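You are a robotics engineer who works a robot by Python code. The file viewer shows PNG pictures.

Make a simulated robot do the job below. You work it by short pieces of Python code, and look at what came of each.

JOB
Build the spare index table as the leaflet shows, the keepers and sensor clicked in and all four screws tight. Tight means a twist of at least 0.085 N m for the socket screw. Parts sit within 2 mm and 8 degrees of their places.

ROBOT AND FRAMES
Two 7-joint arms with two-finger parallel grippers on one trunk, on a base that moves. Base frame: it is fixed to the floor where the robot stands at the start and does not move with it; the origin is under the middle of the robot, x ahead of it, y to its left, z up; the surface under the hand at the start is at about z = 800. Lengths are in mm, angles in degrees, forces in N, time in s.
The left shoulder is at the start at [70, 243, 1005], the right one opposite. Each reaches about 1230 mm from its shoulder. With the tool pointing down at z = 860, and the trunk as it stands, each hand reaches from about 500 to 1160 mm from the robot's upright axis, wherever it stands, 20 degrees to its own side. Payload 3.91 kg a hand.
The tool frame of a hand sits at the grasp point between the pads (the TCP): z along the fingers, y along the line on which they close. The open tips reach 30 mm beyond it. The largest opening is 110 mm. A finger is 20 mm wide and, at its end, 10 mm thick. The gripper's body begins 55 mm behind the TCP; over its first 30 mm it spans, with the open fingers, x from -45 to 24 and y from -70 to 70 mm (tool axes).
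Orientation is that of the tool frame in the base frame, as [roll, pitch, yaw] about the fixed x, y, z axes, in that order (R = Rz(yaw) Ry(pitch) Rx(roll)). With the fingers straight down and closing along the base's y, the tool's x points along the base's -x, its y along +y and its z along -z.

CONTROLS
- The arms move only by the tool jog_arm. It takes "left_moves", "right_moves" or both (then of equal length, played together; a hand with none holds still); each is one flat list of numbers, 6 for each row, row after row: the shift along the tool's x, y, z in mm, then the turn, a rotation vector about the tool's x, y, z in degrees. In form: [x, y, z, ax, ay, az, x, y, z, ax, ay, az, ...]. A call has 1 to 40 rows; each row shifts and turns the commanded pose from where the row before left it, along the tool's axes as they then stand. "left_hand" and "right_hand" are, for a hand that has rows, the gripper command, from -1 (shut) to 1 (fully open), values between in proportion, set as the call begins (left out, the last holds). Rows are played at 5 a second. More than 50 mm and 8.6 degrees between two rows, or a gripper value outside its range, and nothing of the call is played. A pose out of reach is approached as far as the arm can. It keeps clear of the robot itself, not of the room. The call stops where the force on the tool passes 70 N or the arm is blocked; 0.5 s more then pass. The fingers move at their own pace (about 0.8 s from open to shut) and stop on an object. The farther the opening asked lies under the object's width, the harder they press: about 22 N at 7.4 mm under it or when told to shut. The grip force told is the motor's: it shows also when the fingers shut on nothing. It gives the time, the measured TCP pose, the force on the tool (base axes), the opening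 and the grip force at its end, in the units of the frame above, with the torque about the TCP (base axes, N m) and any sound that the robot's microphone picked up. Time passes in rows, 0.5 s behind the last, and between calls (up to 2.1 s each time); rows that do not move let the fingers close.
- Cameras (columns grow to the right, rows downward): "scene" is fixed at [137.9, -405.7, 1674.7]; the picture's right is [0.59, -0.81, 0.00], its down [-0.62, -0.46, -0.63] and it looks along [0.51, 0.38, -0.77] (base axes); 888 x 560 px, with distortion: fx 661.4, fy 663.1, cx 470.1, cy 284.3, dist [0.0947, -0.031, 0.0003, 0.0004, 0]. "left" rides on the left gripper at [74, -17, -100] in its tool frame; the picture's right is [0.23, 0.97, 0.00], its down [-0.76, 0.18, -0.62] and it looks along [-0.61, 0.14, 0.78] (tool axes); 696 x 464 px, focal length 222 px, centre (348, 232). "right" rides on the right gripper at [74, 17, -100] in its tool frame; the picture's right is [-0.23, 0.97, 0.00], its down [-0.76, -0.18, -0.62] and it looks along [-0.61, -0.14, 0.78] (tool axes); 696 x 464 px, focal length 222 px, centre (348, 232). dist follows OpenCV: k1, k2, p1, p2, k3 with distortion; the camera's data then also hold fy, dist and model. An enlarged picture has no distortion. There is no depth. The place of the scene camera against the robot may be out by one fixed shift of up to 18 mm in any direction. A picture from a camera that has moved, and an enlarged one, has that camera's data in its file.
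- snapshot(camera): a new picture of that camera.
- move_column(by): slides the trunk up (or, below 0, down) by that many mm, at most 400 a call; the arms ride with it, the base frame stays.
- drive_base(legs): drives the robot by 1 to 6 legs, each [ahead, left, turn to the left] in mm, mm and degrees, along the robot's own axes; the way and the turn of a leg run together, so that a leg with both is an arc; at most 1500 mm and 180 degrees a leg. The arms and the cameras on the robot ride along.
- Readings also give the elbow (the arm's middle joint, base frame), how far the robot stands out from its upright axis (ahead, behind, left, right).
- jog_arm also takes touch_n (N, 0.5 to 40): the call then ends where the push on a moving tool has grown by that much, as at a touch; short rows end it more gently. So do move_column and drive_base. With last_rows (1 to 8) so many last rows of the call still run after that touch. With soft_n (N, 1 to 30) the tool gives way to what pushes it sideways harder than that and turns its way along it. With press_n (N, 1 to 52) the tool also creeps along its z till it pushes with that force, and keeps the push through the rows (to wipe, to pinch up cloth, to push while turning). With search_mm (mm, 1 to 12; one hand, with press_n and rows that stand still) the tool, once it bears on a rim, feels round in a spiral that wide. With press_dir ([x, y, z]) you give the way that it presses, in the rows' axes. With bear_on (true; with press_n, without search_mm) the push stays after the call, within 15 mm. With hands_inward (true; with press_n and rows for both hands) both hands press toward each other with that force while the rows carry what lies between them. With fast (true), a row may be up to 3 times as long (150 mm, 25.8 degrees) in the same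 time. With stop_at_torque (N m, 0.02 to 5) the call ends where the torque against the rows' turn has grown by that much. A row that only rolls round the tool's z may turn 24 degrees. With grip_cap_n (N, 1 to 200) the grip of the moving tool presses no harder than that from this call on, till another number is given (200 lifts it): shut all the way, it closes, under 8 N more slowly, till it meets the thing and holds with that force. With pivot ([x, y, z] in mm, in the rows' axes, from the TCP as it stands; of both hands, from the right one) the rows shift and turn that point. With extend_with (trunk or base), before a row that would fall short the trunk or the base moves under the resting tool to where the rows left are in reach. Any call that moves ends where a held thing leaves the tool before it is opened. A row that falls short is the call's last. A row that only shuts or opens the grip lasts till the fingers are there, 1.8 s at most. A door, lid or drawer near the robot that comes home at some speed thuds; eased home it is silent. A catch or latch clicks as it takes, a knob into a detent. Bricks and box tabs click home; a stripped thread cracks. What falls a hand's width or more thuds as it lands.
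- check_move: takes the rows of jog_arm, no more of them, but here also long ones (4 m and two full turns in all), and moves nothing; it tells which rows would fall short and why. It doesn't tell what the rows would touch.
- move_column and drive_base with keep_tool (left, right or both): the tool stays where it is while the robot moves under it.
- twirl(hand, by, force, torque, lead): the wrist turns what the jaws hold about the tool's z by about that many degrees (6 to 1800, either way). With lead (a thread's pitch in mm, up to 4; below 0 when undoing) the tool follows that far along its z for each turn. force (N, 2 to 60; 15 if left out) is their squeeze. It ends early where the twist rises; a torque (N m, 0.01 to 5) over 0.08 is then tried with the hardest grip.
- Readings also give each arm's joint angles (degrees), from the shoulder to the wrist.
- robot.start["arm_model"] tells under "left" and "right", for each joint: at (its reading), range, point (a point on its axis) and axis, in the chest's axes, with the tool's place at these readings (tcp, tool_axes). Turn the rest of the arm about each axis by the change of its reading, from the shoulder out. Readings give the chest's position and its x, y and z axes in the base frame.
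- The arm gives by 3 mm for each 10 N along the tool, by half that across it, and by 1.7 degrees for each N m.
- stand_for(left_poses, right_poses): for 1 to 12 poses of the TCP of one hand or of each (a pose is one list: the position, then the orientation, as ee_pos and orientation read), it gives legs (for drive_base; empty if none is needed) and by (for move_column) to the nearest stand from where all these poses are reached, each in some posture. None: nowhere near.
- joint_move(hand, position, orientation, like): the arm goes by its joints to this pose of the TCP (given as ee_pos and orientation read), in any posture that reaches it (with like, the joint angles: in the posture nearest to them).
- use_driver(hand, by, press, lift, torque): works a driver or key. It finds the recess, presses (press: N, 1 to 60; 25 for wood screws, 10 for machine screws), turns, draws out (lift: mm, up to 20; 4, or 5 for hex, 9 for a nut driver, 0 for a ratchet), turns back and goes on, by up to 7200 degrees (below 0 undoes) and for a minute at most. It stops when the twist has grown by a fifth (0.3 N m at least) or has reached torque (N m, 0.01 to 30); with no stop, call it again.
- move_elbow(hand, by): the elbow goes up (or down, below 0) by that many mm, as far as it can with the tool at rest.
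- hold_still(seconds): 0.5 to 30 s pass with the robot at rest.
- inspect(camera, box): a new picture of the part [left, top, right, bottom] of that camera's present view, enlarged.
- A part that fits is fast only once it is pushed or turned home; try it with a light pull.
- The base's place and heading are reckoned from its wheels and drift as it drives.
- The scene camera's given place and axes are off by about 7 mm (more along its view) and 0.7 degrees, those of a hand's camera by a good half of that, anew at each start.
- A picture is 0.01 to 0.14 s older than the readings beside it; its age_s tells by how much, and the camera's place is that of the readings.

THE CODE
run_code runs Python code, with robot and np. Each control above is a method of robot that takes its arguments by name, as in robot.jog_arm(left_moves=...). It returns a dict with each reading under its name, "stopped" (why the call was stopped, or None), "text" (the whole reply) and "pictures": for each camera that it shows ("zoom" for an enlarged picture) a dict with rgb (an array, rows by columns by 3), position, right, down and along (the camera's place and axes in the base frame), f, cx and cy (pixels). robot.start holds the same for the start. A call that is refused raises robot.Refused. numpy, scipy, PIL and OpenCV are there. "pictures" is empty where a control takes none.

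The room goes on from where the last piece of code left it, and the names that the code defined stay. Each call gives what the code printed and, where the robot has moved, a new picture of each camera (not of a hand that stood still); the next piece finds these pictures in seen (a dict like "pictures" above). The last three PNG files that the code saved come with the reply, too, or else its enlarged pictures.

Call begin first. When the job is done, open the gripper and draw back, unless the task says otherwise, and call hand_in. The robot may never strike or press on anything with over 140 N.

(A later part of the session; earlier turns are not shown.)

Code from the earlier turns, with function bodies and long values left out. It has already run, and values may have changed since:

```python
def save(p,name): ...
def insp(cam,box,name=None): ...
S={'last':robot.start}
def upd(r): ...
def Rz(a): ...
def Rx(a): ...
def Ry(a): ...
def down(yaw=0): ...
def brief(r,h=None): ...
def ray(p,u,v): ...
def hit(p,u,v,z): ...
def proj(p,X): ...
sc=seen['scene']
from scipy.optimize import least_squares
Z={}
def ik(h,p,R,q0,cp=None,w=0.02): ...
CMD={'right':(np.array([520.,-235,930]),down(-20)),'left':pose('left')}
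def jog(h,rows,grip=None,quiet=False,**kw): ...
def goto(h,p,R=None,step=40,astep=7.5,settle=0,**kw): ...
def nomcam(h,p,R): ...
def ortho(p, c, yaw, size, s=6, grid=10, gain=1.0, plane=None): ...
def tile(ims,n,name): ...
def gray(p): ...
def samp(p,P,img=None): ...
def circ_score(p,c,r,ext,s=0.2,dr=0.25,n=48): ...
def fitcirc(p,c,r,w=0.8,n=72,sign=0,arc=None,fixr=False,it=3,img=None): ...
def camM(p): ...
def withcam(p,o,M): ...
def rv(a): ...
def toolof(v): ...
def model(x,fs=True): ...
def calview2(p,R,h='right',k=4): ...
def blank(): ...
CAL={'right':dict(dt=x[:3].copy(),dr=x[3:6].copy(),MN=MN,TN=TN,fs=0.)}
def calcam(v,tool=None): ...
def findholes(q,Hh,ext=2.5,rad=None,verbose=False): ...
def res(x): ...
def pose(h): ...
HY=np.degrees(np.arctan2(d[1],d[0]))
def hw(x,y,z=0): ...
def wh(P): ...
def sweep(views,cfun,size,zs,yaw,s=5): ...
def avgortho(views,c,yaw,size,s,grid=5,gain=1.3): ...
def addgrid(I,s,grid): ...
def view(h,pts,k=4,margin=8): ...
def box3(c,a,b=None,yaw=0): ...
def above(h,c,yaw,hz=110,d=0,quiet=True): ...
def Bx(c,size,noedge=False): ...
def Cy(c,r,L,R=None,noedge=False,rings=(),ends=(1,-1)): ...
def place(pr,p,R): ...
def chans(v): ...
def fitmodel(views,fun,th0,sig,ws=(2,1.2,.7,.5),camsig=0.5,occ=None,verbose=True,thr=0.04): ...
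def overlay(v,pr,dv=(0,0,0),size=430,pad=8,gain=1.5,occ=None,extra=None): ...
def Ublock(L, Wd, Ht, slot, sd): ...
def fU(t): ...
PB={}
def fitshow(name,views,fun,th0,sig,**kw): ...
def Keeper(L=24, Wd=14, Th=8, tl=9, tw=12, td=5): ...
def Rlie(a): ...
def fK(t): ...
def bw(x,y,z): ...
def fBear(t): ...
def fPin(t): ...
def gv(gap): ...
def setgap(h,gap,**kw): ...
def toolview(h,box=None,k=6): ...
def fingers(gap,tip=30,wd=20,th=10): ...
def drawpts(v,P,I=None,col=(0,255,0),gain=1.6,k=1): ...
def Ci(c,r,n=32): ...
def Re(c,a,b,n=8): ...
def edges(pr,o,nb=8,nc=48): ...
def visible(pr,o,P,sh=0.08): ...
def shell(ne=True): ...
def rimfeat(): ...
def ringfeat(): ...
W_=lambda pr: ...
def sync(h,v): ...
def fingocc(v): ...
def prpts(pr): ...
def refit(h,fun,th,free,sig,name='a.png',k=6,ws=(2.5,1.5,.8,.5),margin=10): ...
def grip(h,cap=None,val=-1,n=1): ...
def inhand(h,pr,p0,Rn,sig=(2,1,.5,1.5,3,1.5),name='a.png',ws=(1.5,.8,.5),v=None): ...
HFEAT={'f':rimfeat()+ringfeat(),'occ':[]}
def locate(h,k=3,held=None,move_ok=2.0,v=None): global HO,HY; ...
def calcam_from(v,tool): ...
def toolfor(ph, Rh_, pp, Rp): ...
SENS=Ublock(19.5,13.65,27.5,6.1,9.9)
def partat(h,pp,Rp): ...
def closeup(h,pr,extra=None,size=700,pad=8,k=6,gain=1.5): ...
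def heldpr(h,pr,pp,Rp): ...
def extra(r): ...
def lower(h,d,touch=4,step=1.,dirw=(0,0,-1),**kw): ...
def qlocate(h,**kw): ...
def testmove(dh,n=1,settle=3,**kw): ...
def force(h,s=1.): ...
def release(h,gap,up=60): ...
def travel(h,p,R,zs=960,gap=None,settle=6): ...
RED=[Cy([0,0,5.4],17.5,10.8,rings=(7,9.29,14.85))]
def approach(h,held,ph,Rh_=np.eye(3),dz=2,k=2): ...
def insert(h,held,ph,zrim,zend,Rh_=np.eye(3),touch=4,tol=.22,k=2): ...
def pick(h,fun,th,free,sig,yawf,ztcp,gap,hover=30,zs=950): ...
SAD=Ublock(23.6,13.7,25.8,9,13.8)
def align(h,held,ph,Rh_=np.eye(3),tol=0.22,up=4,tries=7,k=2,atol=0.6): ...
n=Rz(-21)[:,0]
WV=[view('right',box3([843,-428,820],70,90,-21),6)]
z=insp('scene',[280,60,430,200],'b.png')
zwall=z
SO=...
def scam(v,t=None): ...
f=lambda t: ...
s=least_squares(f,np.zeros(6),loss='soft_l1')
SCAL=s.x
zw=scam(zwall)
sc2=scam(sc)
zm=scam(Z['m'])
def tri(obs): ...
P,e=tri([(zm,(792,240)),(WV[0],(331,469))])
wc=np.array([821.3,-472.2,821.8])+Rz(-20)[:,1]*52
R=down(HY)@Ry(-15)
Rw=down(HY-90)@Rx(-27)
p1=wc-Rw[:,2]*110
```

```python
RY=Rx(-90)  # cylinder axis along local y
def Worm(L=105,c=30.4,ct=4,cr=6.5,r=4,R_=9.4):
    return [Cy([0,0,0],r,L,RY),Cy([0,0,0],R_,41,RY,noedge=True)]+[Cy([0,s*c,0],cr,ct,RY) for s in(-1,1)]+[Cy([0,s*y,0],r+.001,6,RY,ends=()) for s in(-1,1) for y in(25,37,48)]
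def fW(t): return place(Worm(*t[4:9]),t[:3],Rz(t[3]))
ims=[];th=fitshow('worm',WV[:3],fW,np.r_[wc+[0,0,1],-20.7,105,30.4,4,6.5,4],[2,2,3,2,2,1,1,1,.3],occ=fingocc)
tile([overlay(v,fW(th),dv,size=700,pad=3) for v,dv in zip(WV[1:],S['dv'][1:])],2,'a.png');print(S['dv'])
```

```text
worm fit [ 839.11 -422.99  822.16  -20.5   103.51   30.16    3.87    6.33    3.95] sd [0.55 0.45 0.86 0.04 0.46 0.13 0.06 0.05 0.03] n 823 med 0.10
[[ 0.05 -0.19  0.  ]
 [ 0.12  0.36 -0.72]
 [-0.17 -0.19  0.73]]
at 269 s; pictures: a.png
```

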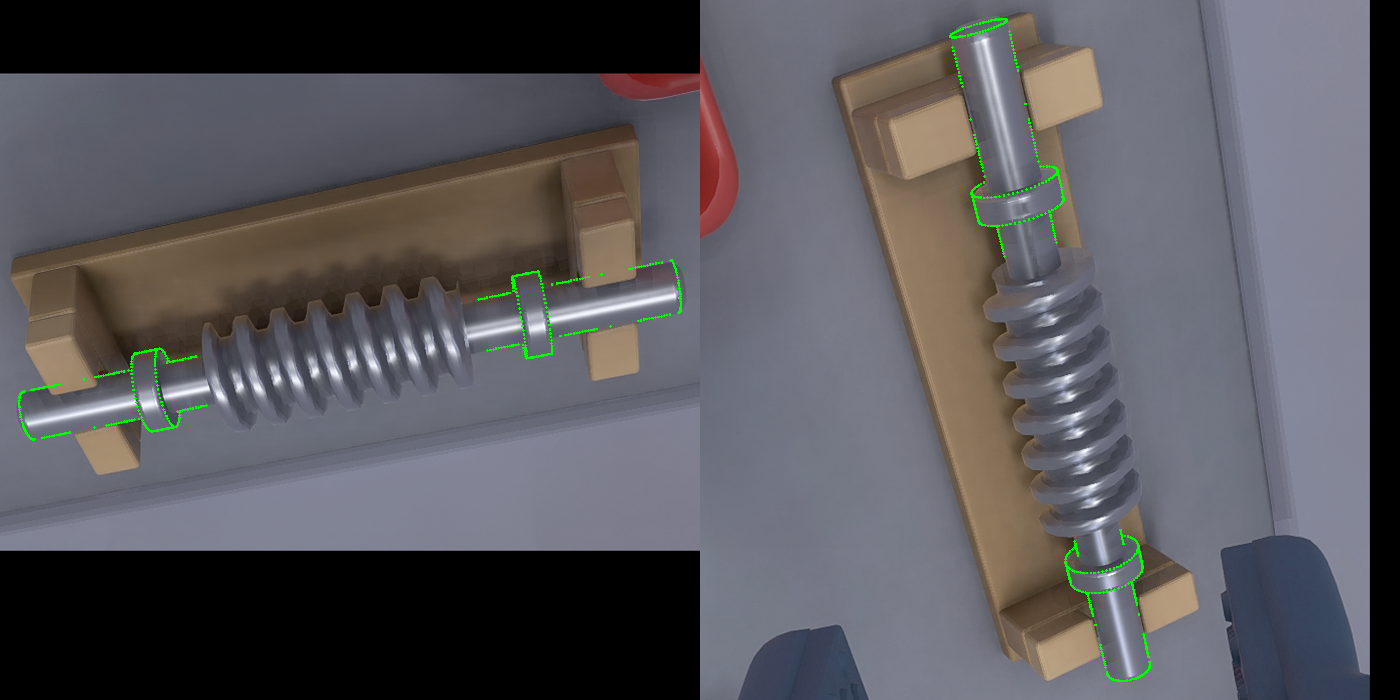

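```python
Rw=down(th[3]-90)@Rx(-25)
r=goto('right',th[:3]-Rw[:,2]*50,Rw,step=8,touch_n=4,settle=4,grip=gv(27))
th=refit('right',fW,th,[0,1,2,3],[2,2,.4,1],name='b.png')
Rw=down(th[3]-90)@Rx(-25)
if not r['stopped']:
    r=goto('right',th[:3]-Rw[:,2]*25.5,Rw,step=4,touch_n=3,settle=3)
    th=refit('right',fW,th,[0,1,2,3],[2,2,.4,1]);p,R=CMD['right'];S['pin']=R.T@(th[:3]-p);print('in tool',S['pin'])
```

```text
right pos [818.1, -413.5, 865.8] ori [155.0, -0.3, 69.3] F [-0.4, -0.2, 0.7] T [-0.03, -0.03, -0.01] gap 27.2 gf 0.0
 t 271.9 stopped: None
fit [ 839.22 -423.78  822.26  -20.52] sd [0.04 0.1  0.16 0.05] n 303 med 0.10
right pos [828.1, -418.0, 844.6] ori [155.0, -0.3, 69.3] F [0.8, 0.0, 0.8] T [-0.02, -0.01, 0.0] gap 27.2 gf 0.0
 t 274.1 stopped: None
fit [ 839.22 -423.47  822.04  -20.55] sd [0.04 0.1  0.16 0.05] n 295 med 0.09
in tool [ 0.18  0.3  25.56]
at 274 s; pictures: scene, right, b.png, a.png
```

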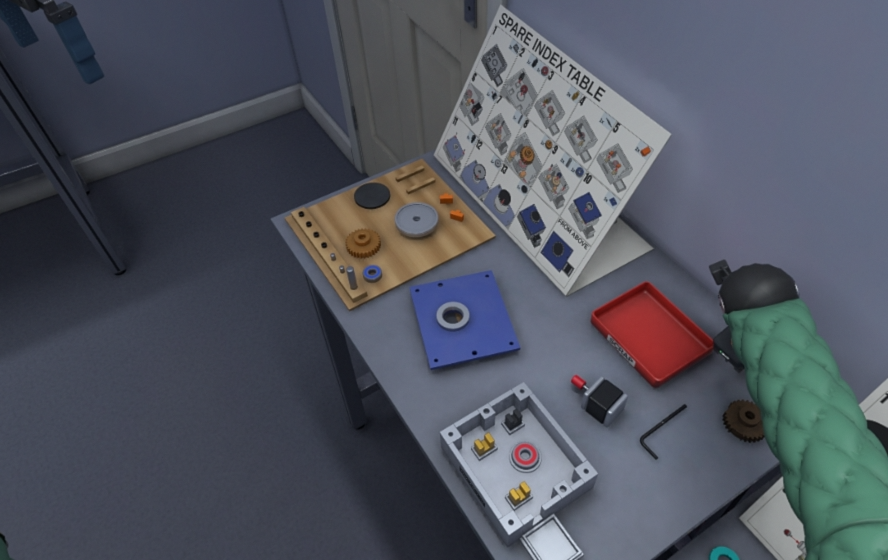

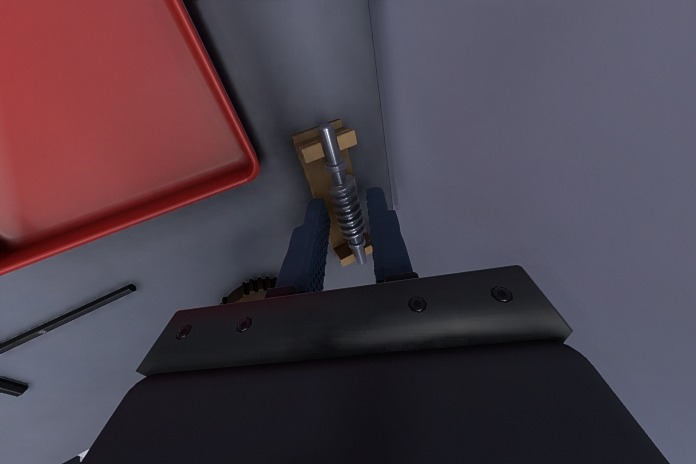

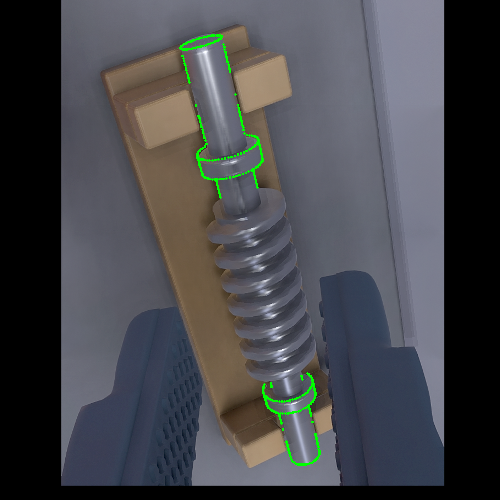

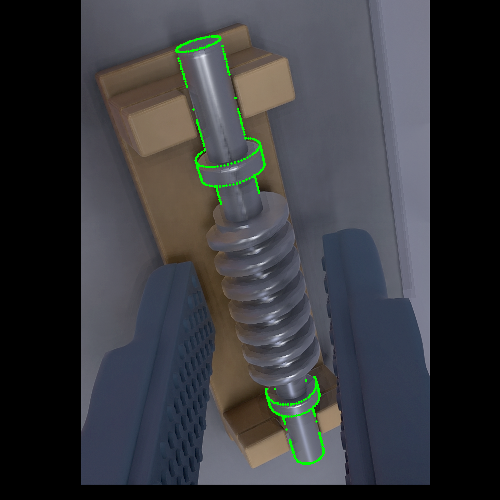

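```python
WORM=Worm(*th[4:9])
r=grip('right');r=lower('right',16,4,step=2,dirw=(0,0,1))
r=goto('right',CMD['right'][0]-n*70+[0,0,70],step=15)
Rpn=down(-90).T
travel('right',hw(-24,0,45),down(HY-90),zs=930)
pp,Rp=inhand('right',WORM,S['pin'],Rpn,sig=(2,1,.7,.01,2,2));held=(WORM,pp,Rp)
locate('right',held=held);print(partat('right',pp,Rp));tile([S['ih'],S['hv']],2,'a.png')
```

```text
right pos [828.2, -418.1, 844.1] ori [155.4, 0.2, 69.4] F [-0.4, 1.2, -0.6] T [0.0, 0.02, 0.02] gap 17.1 gf 22.1
 t 274.9 stopped: None
right pos [828.6, -418.2, 860.9] ori [155.5, 0.2, 69.4] F [0.4, 0.3, -0.1] T [0.01, -0.01, 0.0] gap 17.1 gf 22.2
 t 276.8 stopped: None
right pos [763.7, -393.5, 930.5] ori [155.4, 0.2, 69.4] F [-0.7, 0.3, -1.4] T [-0.02, 0.01, 0.02] gap 17.1 gf 21.8
 t 278.6 stopped: None
right pos [464.4, -217.7, 891.9] ori [-179.7, 0.4, 69.2] F [0.2, 0.1, -0.4] T [-0.03, 0.01, -0.01] gap 17.1 gf 21.7
 t 283.9 stopped: None
fit [ 0.55  0.48 24.41  0.    0.46  0.03] sd [0.13 0.06 0.26 0.01 0.27 0.07] n 221 med 0.05
housing seen at offset [-0.29 -0.23  0.34] yaw 0.03 sd [0.04 0.05 0.08 0.03]
(array([-24.04,   0.76,  19.92]), array([0.13, 0.3 , 0.18]))
at 284 s; pictures: scene, right, a.png
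```

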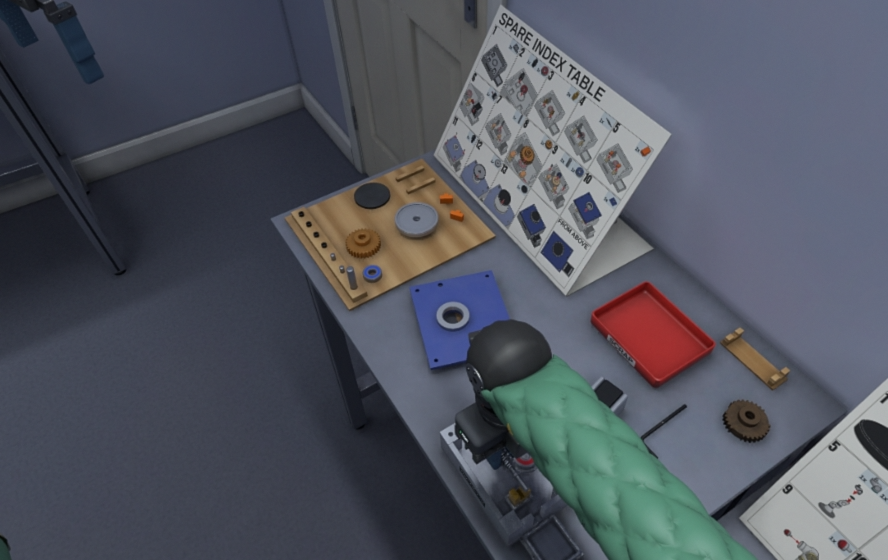

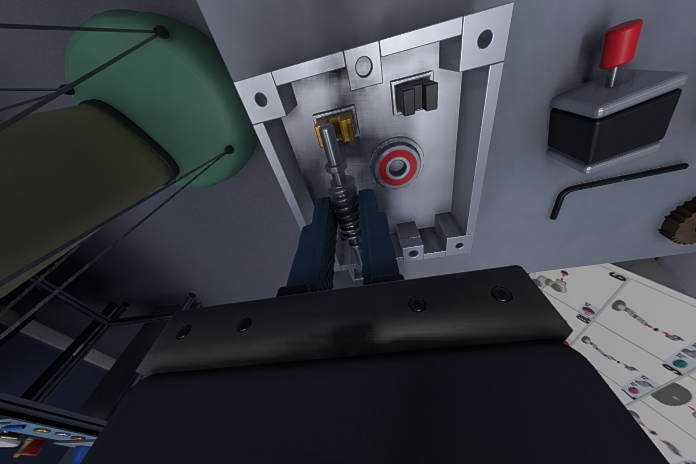

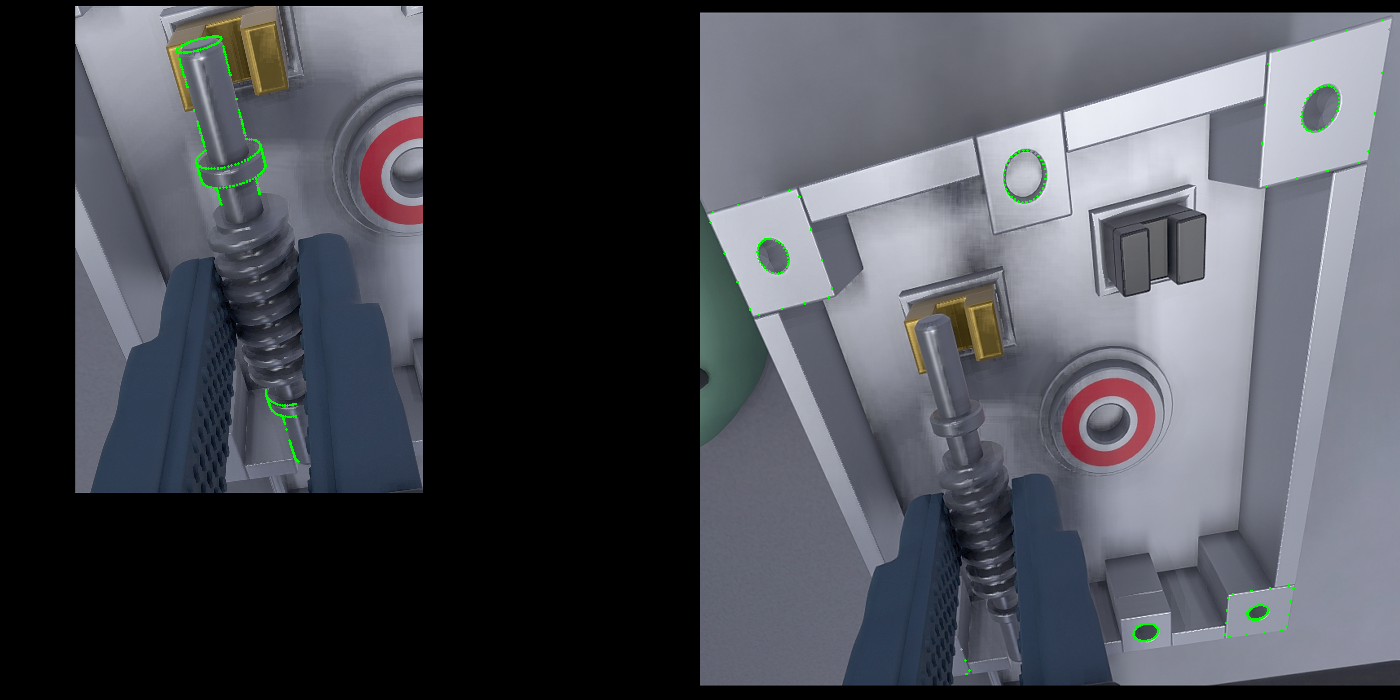

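```python
ok=insert('right',held,(-24,0),-3,-19.3,k=3);print(ok)
closeup('right',heldpr('right',*held)).save('a.png')
```

```text
at (array([-22.95,   0.22,   1.1 ]), array([-0.13, -0.13,  0.19]))
  align 0 [1.05 0.22 2.4 ] [-0.13 -0.13  0.19]
  align 1 [-0.34 -0.47 -0.04] [-0.17 -0.01  0.17]
  align 2 [-0.36  0.13  0.6 ] [-0.16 -0.14  0.19]
  align 3 [ 0.5   0.41 -0.78] [-0.16 -0.03  0.18]
  align 4 [ 0.21 -0.59  0.09] [-0.16 -0.13  0.19]
  align 5 [-0.55 -0.59 -0.36] [-0.14 -0.11  0.19]
  align 6 [-0.14  0.27  0.16] [-0.21 -0.08  0.18]
  align 7 [ 0.93 -0.07 -0.05] [-0.18 -0.03  0.18]
False
at 299 s; pictures: scene, right, a.png
```

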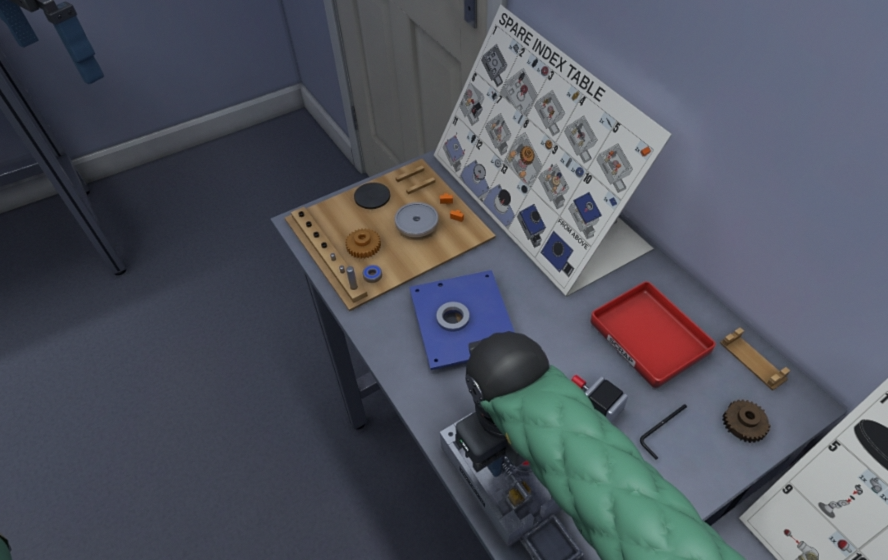

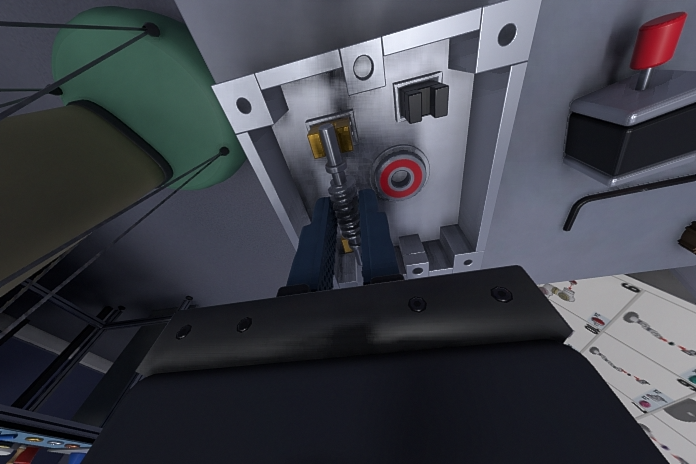

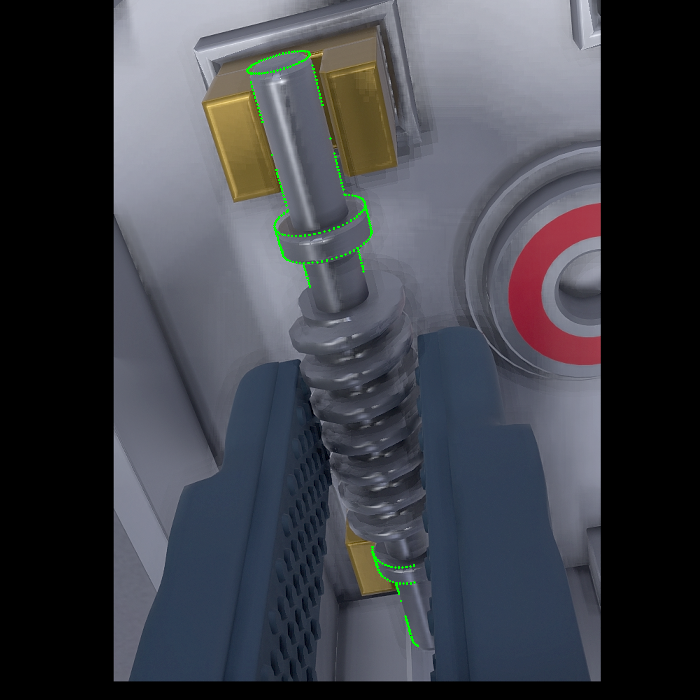

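```python
for i in range(2):
    upd(robot.hold_still(seconds=1));qlocate('right',held=held,k=3);print(partat('right',pp,Rp))
def nudge(h,held,ph,k=2,gain=1.,dz=-0.0,settle=4):
    pr,pp,Rp=held;p0,Ra=CMD[h];e=wh(p0+Ra@pp)-np.array(ph);d=-Rz(HY)@np.r_[e[:2]*gain,-dz]
    r=jog(h,[list(Ra.T@d/2)+[0,0,0]]*2+[[0]*6]*settle,quiet=True);qlocate(h,held=held,k=k);p0,Ra=CMD[h];e=wh(p0+Ra@pp)-np.array(ph);print('  nudge',e,r[h+'_contact_force']);return e
for i in range(4):
    e=nudge('right',held,(-24,0,-1.3),k=3)
    if np.abs(e[:2]).max()<.25:break
blank()
```

```text
(array([-23.05,  -0.08,  -1.31]), array([-0.18, -0.03,  0.18]))
(array([-23.08,  -0.06,  -1.32]), array([-0.18, -0.03,  0.18]))
  nudge [-0.8   0.81  0.59] [0.9, 0.9, -0.9]
  nudge [-0.07 -0.73  0.43] [0.4, 0.0, -2.0]
  nudge [-0.11  0.32 -0.15] [0.0, -0.5, -0.5]
  nudge [0.26 0.06 0.38] [-0.4, -0.1, -0.9]
at 306 s; pictures: scene, n.png
```

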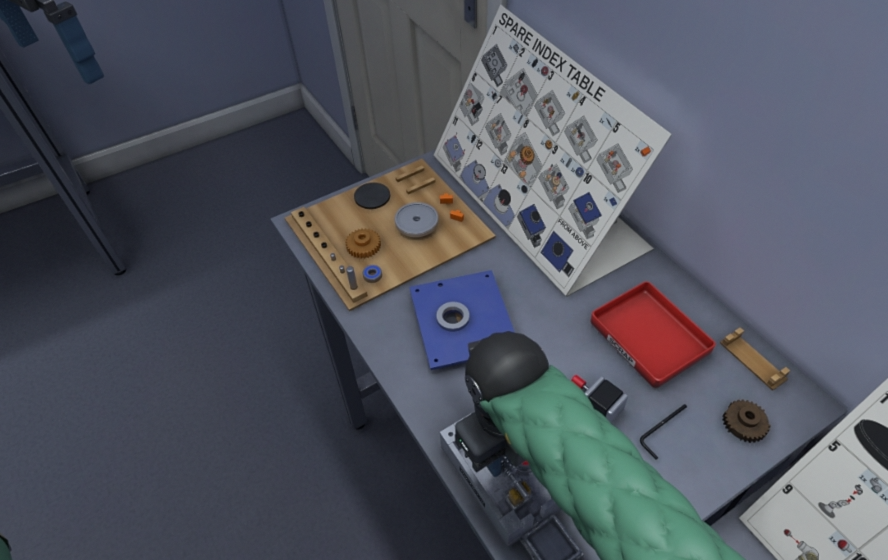

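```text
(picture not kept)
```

```python
r=lower('right',20,4);qlocate('right',held=held,k=3);print(partat('right',pp,Rp))
closeup('right',heldpr('right',*held)).save('a.png')
```

```text
right pos [465.3, -219.3, 868.4] ori [180.0, 0.7, 69.2] F [-0.5, 0.8, 0.3] T [-0.04, 0.01, 0.0] gap 17.1 gf 22.2
 t 307.8 stopped: stopped in row 7 (right hand): the force on the tool changed by as much as was asked; the commanded pose now lies on the row's line, as far along as the tool got
  >> stopped in row 7 (right hand): the force on the tool changed by as much as was asked; the commanded pose now lies on the row's line, as far along as the tool got
(array([-23.43,  -0.35,  -4.84]), array([-0.25, -0.05,  0.16]))
at 308 s; pictures: scene, right, a.png
```

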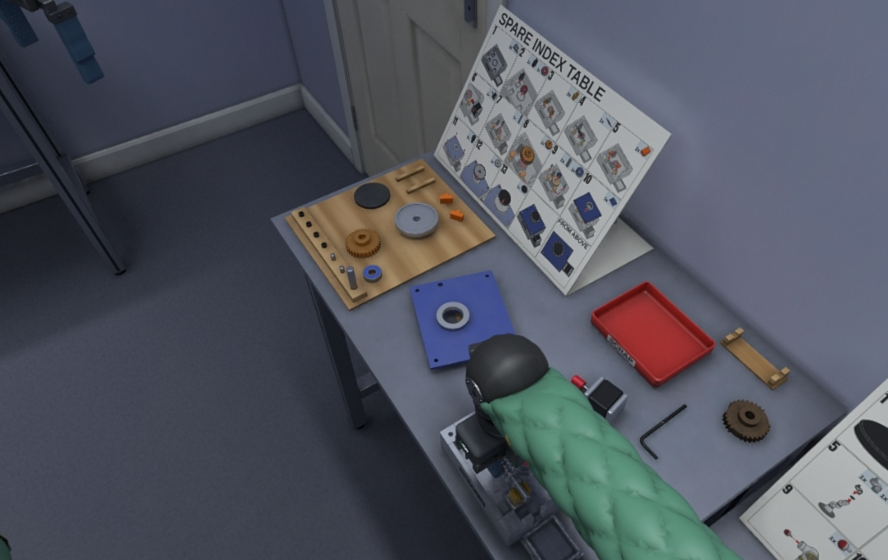

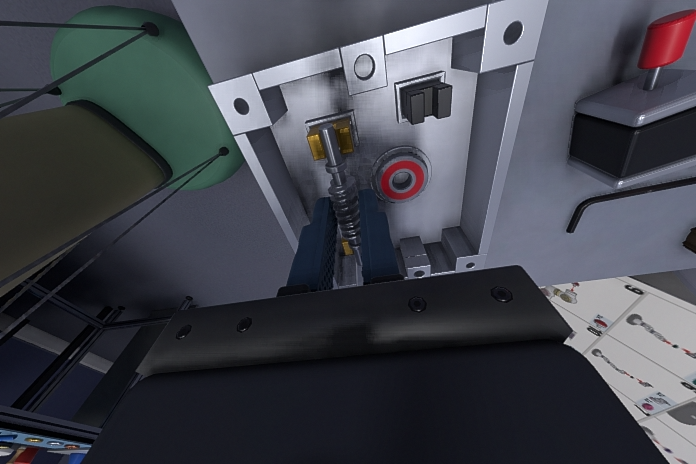

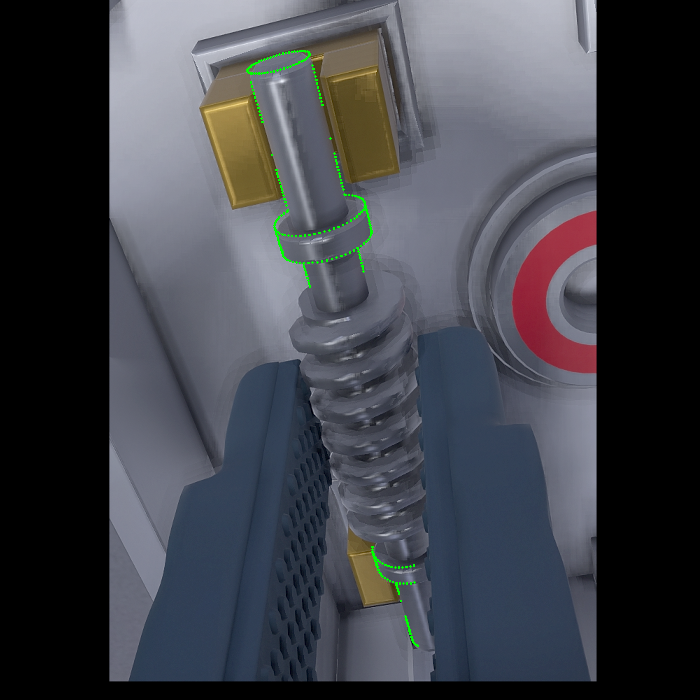

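```python
for i in range(4):
    e=nudge('right',held,(-24,0.45,-4),k=3,dz=0.7 if i==0 else 0,gain=.9)
    if np.abs(e[:2]).max()<.35:break
r=lower('right',17,4);qlocate('right',held=held,k=3);print(partat('right',pp,Rp))
closeup('right',heldpr('right',*held)).save('a.png')
```

```text
nudge [-0.51 -0.35  0.08] [-0.1, -0.9, -0.4]
  nudge [ 0.16  0.84 -0.04] [0.3, 0.0, -1.6]
  nudge [-0.02 -0.44  0.63] [0.4, 0.0, 0.0]
  nudge [-0.13  0.69  0.08] [-0.3, -0.3, -0.3]
right pos [463.7, -218.7, 855.7] ori [179.9, 0.3, 69.1] F [-0.1, -0.3, -0.2] T [-0.02, -0.02, 0.04] gap 17.1 gf 21.8
 t 316.9 stopped: stopped in row 17 (right hand): the force on the tool changed by as much as was asked; the commanded pose now lies on the row's line, as far along as the tool got
  >> stopped in row 17 (right hand): the force on the tool changed by as much as was asked; the commanded pose now lies on the row's line, as far along as the tool got
(array([-23.84,   0.79, -17.67]), array([ 0.21, -0.09,  0.22]))
at 317 s; pictures: scene, right, a.png
```

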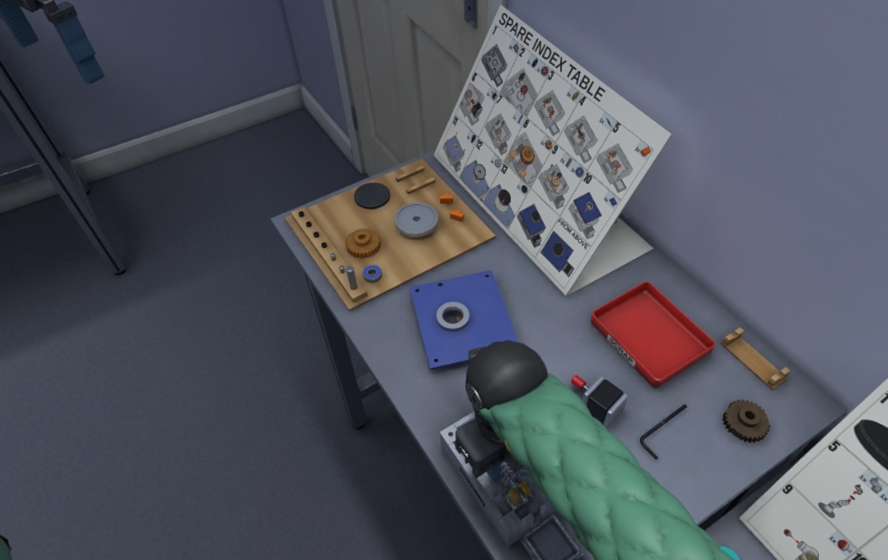

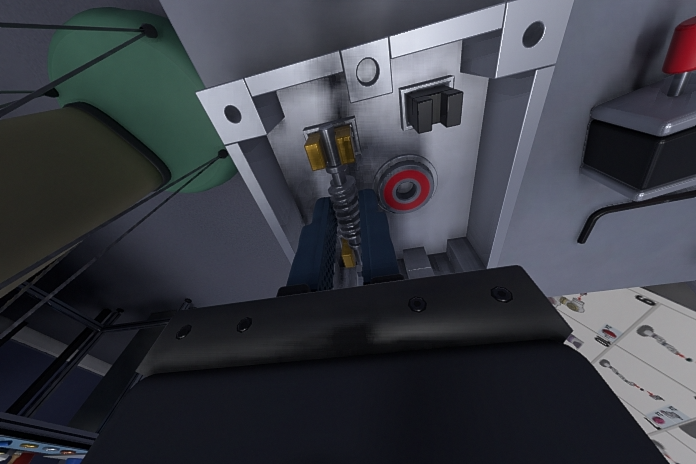

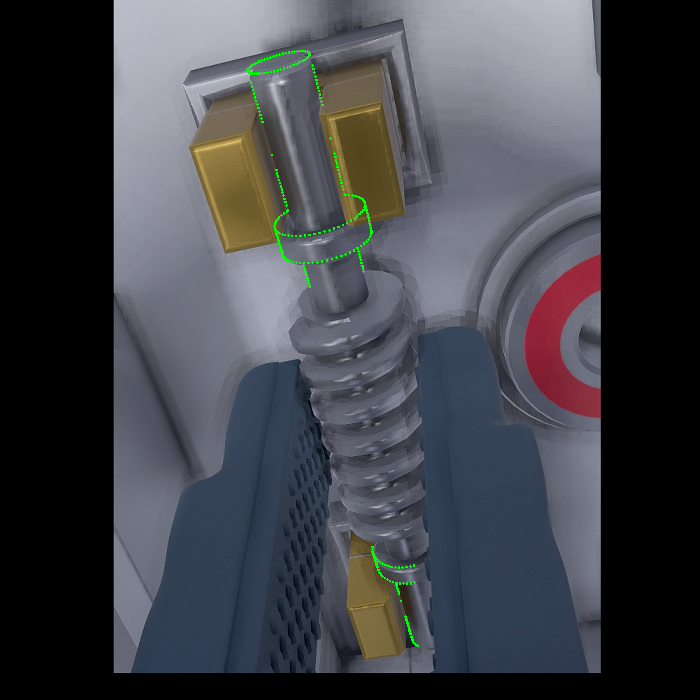

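```python
r=lower('right',3,7,step=.5);force('right');qlocate('right',held=held,k=3);print(partat('right',pp,Rp))
r=jog('right',[[0,0,-1,0,0,0]],quiet=True)
release('right',22,up=50)
r=goto('right',hw(-24,0,50),down(HY-90),grip=gv(80),settle=5,quiet=True);va=qlocate('right',k=4)
r=goto('right',hw(-24,0,50),down(HY-180),settle=5,quiet=True);vb=qlocate('right',k=4)
r=goto('right',hw(-24,-10,50),down(HY-270),settle=5);print(r['right_joint angles']);vc=qlocate('right',k=4)
HV=[va,vb,vc]
def hfit(views,pr,ph,Rn=np.eye(3),sig=(2,2,2,2,2,2),others=(),show=True):
    f=lambda t:W_(place(pr,t[:3],rv(t[3:])@Rn))
    oc=lambda v:fingocc(v)+W_(shell()+[dict(a,ne=True) for a in others])
    t=fitmodel(views,f,np.r_[ph,0,0,0],sig,camsig=.05,occ=oc,ws=(1.5,1,.6,.4))
    if show: ims.extend([overlay(v,f(t),size=400,occ=oc) for v in views])
    return t
ims=[]
sadp=[place(SAD,[-24,s*40,-35.2],np.eye(3)) for s in(1,-1)]
tw=hfit(HV,WORM,(-24,0,-19),sig=(2,2,2,2,.01,2),others=sadp[0]+sadp[1])
ts1=hfit(HV,SAD,(-24,40,-35.2),others=place(WORM,tw[:3],np.eye(3)));ts2=hfit(HV,SAD,(-24,-40,-35.2),others=place(WORM,tw[:3],np.eye(3)))
hfit(HV,SENS,(30,48,-35.2),show=False);hfit(HV,RED,(16,0,-35.2),sig=(2,2,2,2,2,.01),show=False)
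tile(ims,3,'a.png')
```

```text
right pos [463.9, -219.0, 855.7] ori [180.0, 0.3, 69.2] F [-1.0, 0.1, -0.6] T [0.0, 0.0, -0.01] gap 17.1 gf 22.0
 t 318.6 stopped: stopped in row 6 (right hand): the force on the tool changed by as much as was asked; the commanded pose now lies on the row's line, as far along as the tool got
  >> stopped in row 6 (right hand): the force on the tool changed by as much as was asked; the commanded pose now lies on the row's line, as far along as the tool got
  F [0.8, 0.4, 0.5] T [0.06, -0.04, 0.03]
(array([-23.85,   0.64, -17.7 ]), array([ 0.23, -0.1 ,  0.23]))
right pos [463.7, -218.4, 854.1] ori [-180.0, 0.4, 68.7] F [0.4, 0.6, -0.4] T [-0.01, 0.01, 0.02] gap 21.8 gf 0.0
 t 320.8 stopped: None
right pos [460.0, -228.2, 897.5] ori [-179.6, 0.0, -111.2] F [-0.2, -0.9, 0.2] T [-0.02, 0.03, 0.01] gap 79.9 gf 0.2
 t 331.7 stopped: None
[44.3, 60.1, -54.4, 129.7, -110.6, 98.5, 172.3]
fit [-24.43  -0.52 -19.12  -0.09   0.    -0.18] sd [0.04 0.04 0.08 0.09 0.01 0.03] n 766 med 0.12
fit [-24.32  40.57 -35.57   0.66   0.33   0.25] sd [0.07 0.09 0.1  0.24 0.19 0.19] n 493 med 0.13
fit [-24.18 -40.01 -35.54   0.58   0.25  -0.28] sd [0.07 0.09 0.1  0.24 0.17 0.19] n 506 med 0.15
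fit [ 30.08  48.07 -35.5   -0.2    0.04  -0.18] sd [0.08 0.09 0.09 0.23 0.18 0.19] n 571 med 0.10
fit [ 16.04   0.34 -36.55  -0.    -0.59  -0.  ] sd [0.06 0.06 0.08 0.27 0.29 0.01] n 667 med 0.05
at 332 s; pictures: scene, right, a.png
```

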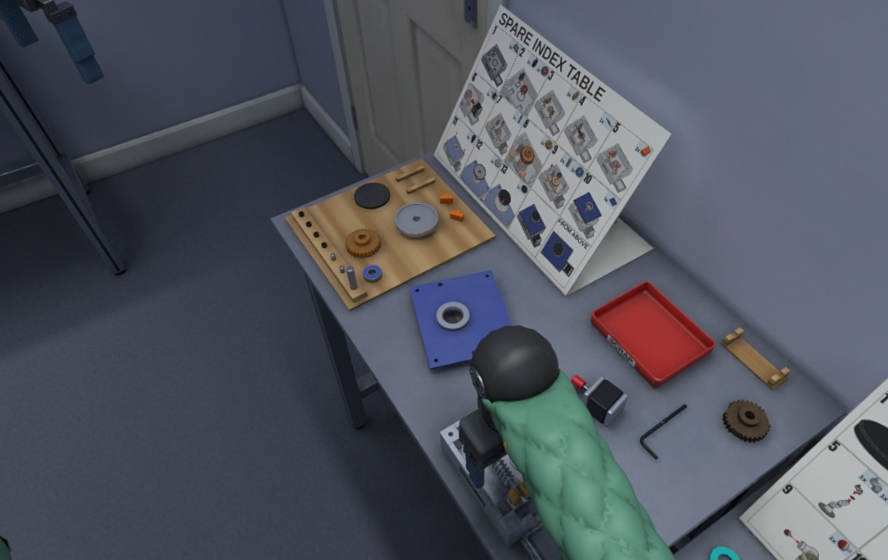

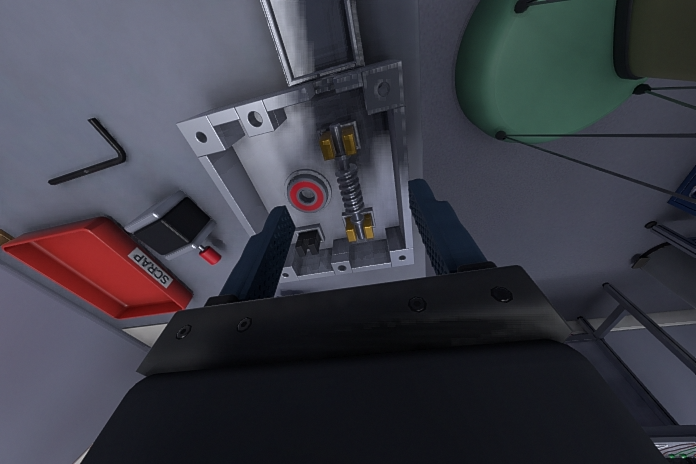

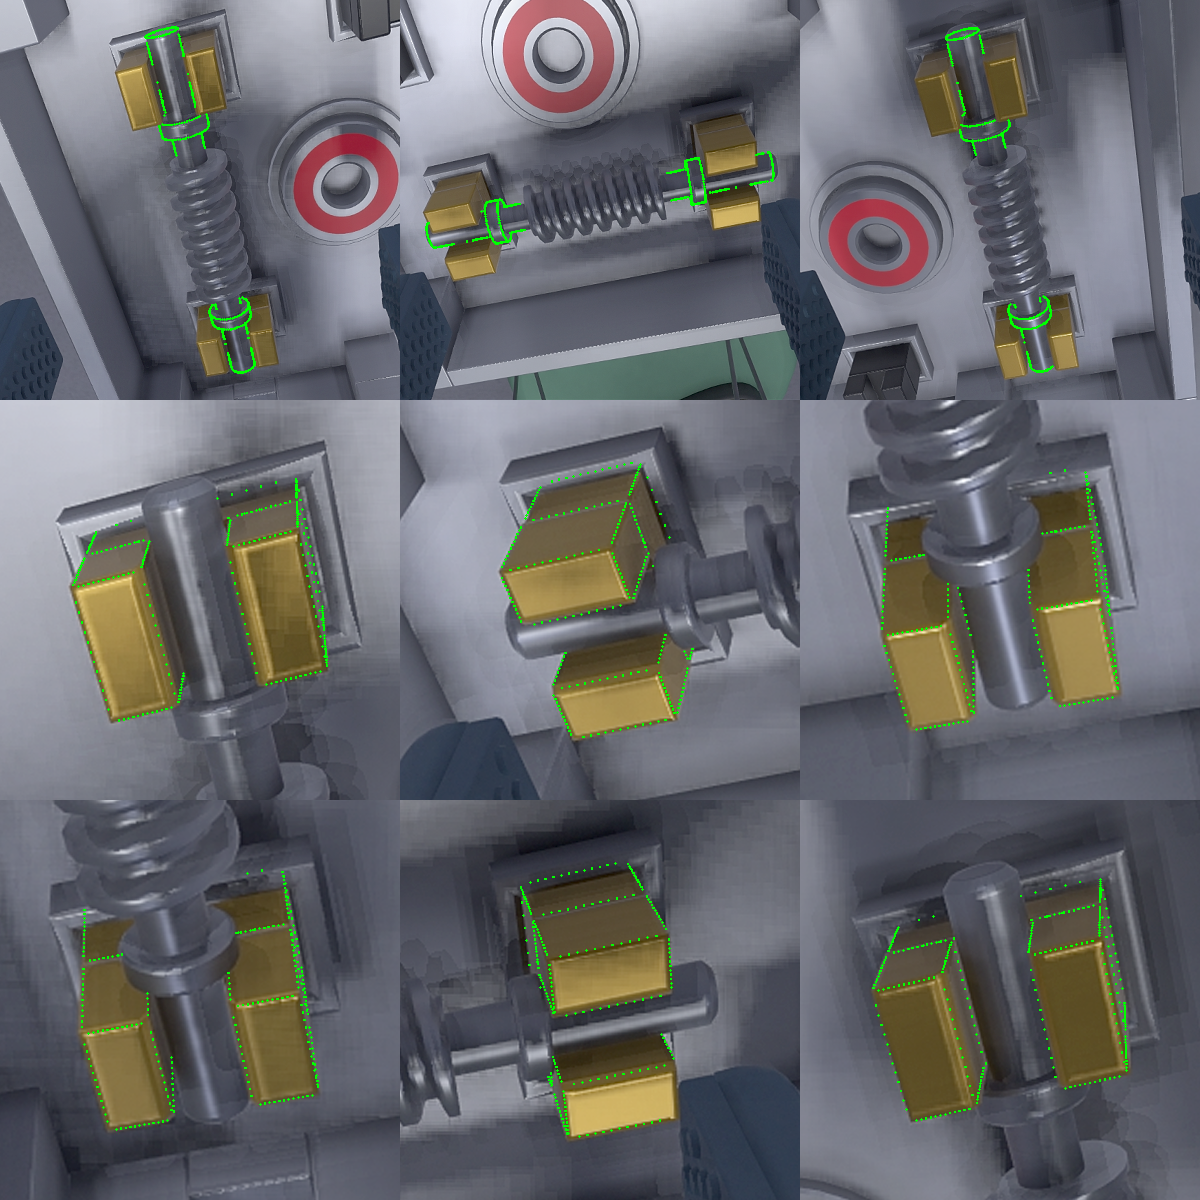

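```python
print(S['last']['right_elbow'])
r=goto('right',hw(0,0,110),down(HY-180),quiet=True);r=goto('right',hw(0,0,110),down(HY-45),settle=3);print(r['right_joint angles'],r['right_elbow'])
q0=np.array([95,30,-105,90,-85,78,-90.])
def kgrip(t,a=40,T=(0.7,4.5)):
    Rk=Rlie(t[3]);R=down(t[3])@Ry(-a);tip=t[:3]+Rk@[0,T[0],T[1]];return tip-30*R[:,2],R
for k in('k1','k2'):
    p,R=kgrip(PB[k]);print(p,R[:,2],R[:,0],ik('right',p,R,q0))
for yw in(-111,-81,-51):
    R=down(yw)@Ry(50);print(yw,ik('right',np.array([735,75,840]),R,q0))
```

```text
[182.9, -648.3, 1024.9]
right pos [488.2, -226.2, 956.5] ori [-179.8, 0.0, 114.0] F [0.4, -0.1, -0.3] T [-0.01, 0.0, 0.01] gap 79.9 gf 0.0
 t 339.1 stopped: None
[60.6, 61.3, -65.1, 127.8, -102.0, 97.2, -51.3] [218.6, -650.4, 1098.6]
[824.67 142.99 838.91] [ 0.51  0.4  -0.77] [-0.6  -0.47 -0.64] (array([  85.18,   18.2 , -109.77,   79.86, -119.15,   34.28, -136.77]), np.float64(0.004212384611411036))
[797.57 110.35 838.98] [ 0.63  0.12 -0.77] [-0.75 -0.15 -0.64] (array([  93.66,   15.  , -122.53,   86.99, -132.68,   46.67,  -90.94]), np.float64(0.0034005891882749675))
-111 (array([ 62.6 ,  33.36, -79.52,  91.5 , -97.55,  37.23, -20.  ]), np.float64(0.005318948577856885))
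-81 (array([ 64.96,  29.04, -79.18,  79.39, -66.43,  56.12, -65.85]), np.float64(0.002857443151044755))
-51 (array([ 71.47,  21.43, -87.05,  64.91, -53.11,  79.01, -94.76]), np.float64(0.000535127986101747))
at 339 s; pictures: scene, right
```

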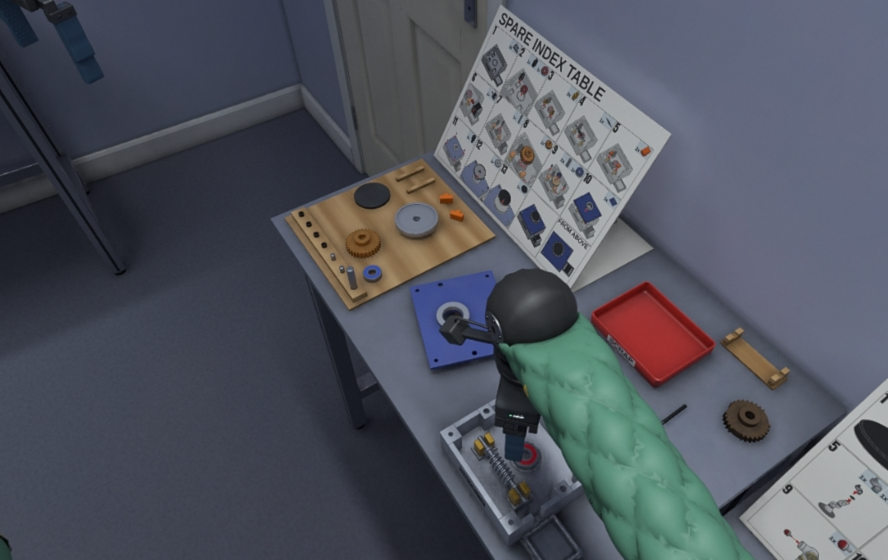

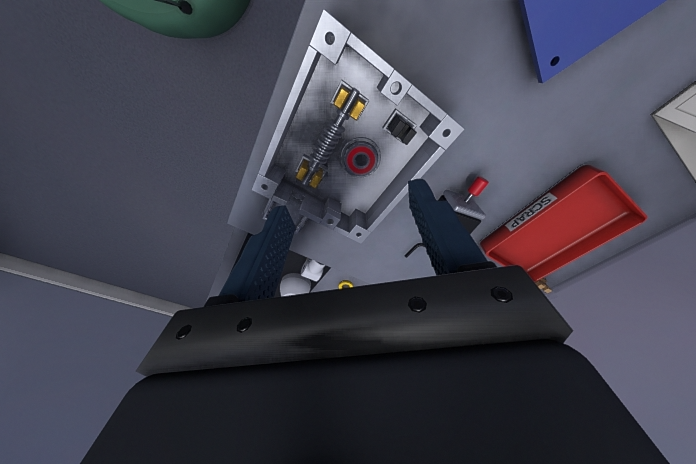

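```python
r=upd(robot.move_elbow(hand='right',by=140));brief(r,'right');print(r['right_joint angles'],r['right_elbow']);CMD['right']=pose('right')
r=goto('right',[600,-40,1000],down(-36)@Ry(-40),settle=4);print(r['right_joint angles'],r['right_elbow'])
p,R=CMD['right'];uv=proj(sc2,p+R@[30,0,-70]);z=scam(insp('scene',[uv[0]-110,uv[1]-70,uv[0]+110,uv[1]+70]))
co=CAL['right']['TN']+CAL['right']['dt']
I=drawpts(z,edges(place(fingers(80)+[Bx([-10.5,0,-70],[69,140,30])],p,R),z['position'],20)[0]);I=drawpts(z,[p+R@co+R@d*s for d in np.eye(3) for s in range(-30,31,5)],I,(255,0,255));I.save('a.png')
```

```text
right pos [487.5, -226.1, 955.9] ori [-179.8, 0.0, 114.0] F [-0.1, 0.5, 0.4] T [-0.01, -0.01, 0.01] gap 79.9 gf 0.0
 t 341.4 stopped: None
[92.2, 63.0, -102.2, 127.7, -95.8, 81.3, -48.8] [239.6, -658.3, 1229.0]
right pos [599.3, -39.6, 1001.8] ori [179.9, 39.6, 143.9] F [1.0, -0.6, 0.4] T [-0.03, -0.01, 0.02] gap 79.9 gf 0.1
 t 344.5 stopped: None
[100.0, 32.0, -109.5, 120.9, -122.8, 96.8, -53.3] [431.6, -446.8, 1293.7]
at 344 s; pictures: scene, right, a.png
```

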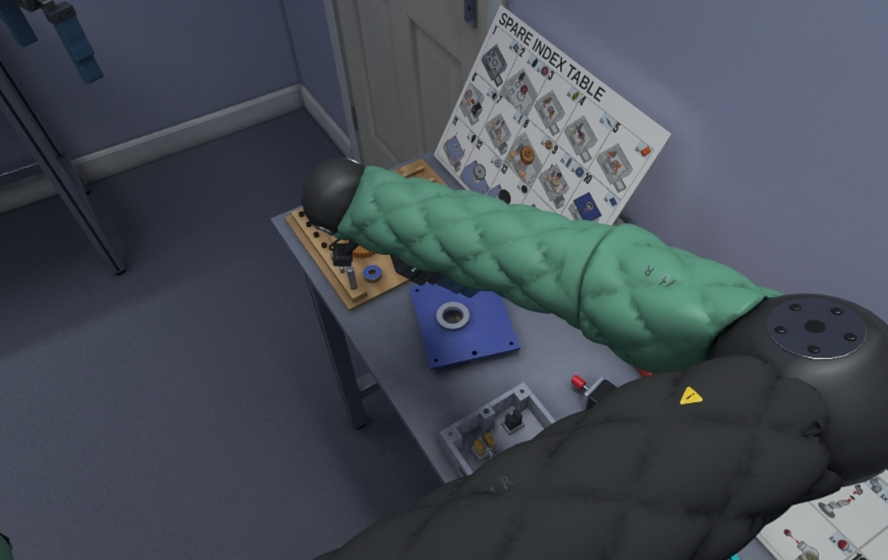

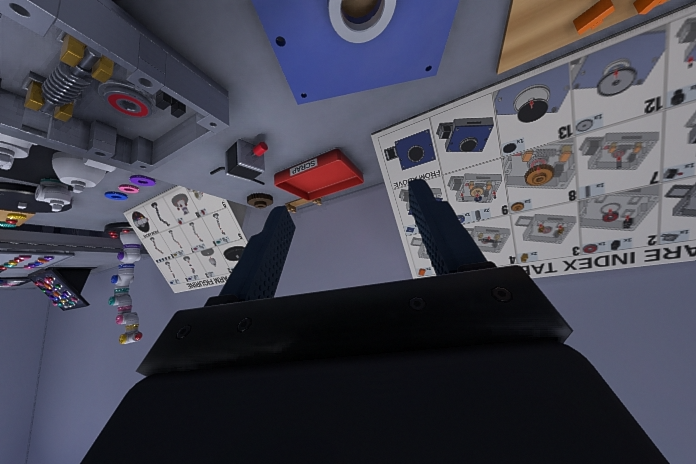

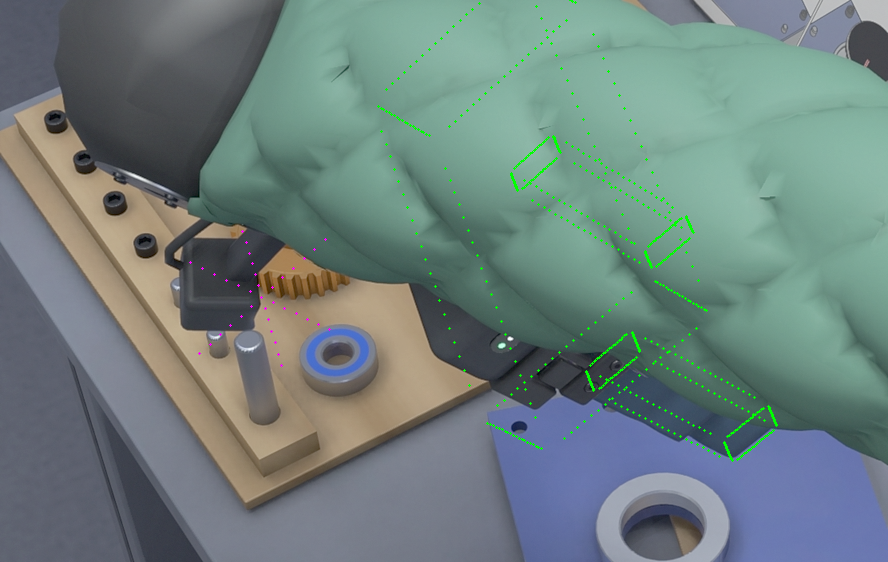

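```python
th=PB['k2'].copy();th[2]=815.6;th[4:10]=[23.5,13.7,8.2,7.8,13.7,4.35]
p,R=kgrip(th)
travel('right',p-R[:,2]*45,R,gap=34,zs=960);print(S['last']['right_joint angles'],S['last']['right_elbow'])
th=refit('right',fK,th,[0,1,2,3],[.8,.8,.5,1],name='b.png')
p,R=kgrip(th)
r=goto('right',p-R[:,2]*4,R,step=4,touch_n=3,settle=3)
th=refit('right',fK,th,[0,1,2,3],[.8,.8,.5,1]);p,R=CMD['right'];print('tip in keeper frame',Rlie(th[3]).T@(p+30*R[:,2]-th[:3]))
```

```text
right pos [767.9, 106.5, 875.5] ori [179.8, 40.0, -168.7] F [-0.6, -0.1, -0.1] T [0.04, -0.01, 0.02] gap 34.1 gf 0.1
 t 349.2 stopped: None
[91.0, 20.9, -113.6, 95.1, -136.0, 55.1, -94.2] [481.4, -352.8, 1229.0]
fit [820.24 114.64 814.79  11.27] sd [0.5  0.07 0.23 0.53] n 105 med 0.08
right pos [789.1, 110.5, 846.7] ori [179.8, 40.0, -168.7] F [0.4, -0.1, -0.8] T [-0.01, -0.04, -0.01] gap 34.1 gf 0.1
 t 352.1 stopped: stopped in row 12 (right hand): the force on the tool changed by as much as was asked; the commanded pose now lies on the row's line, as far along as the tool got
fit [820.65 114.99 815.73  11.29] sd [0.49 0.07 0.17 0.6 ] n 105 med 0.10
tip in keeper frame [-0.36  7.83 11.34]
at 352 s; pictures: scene, right, b.png, a.png
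```

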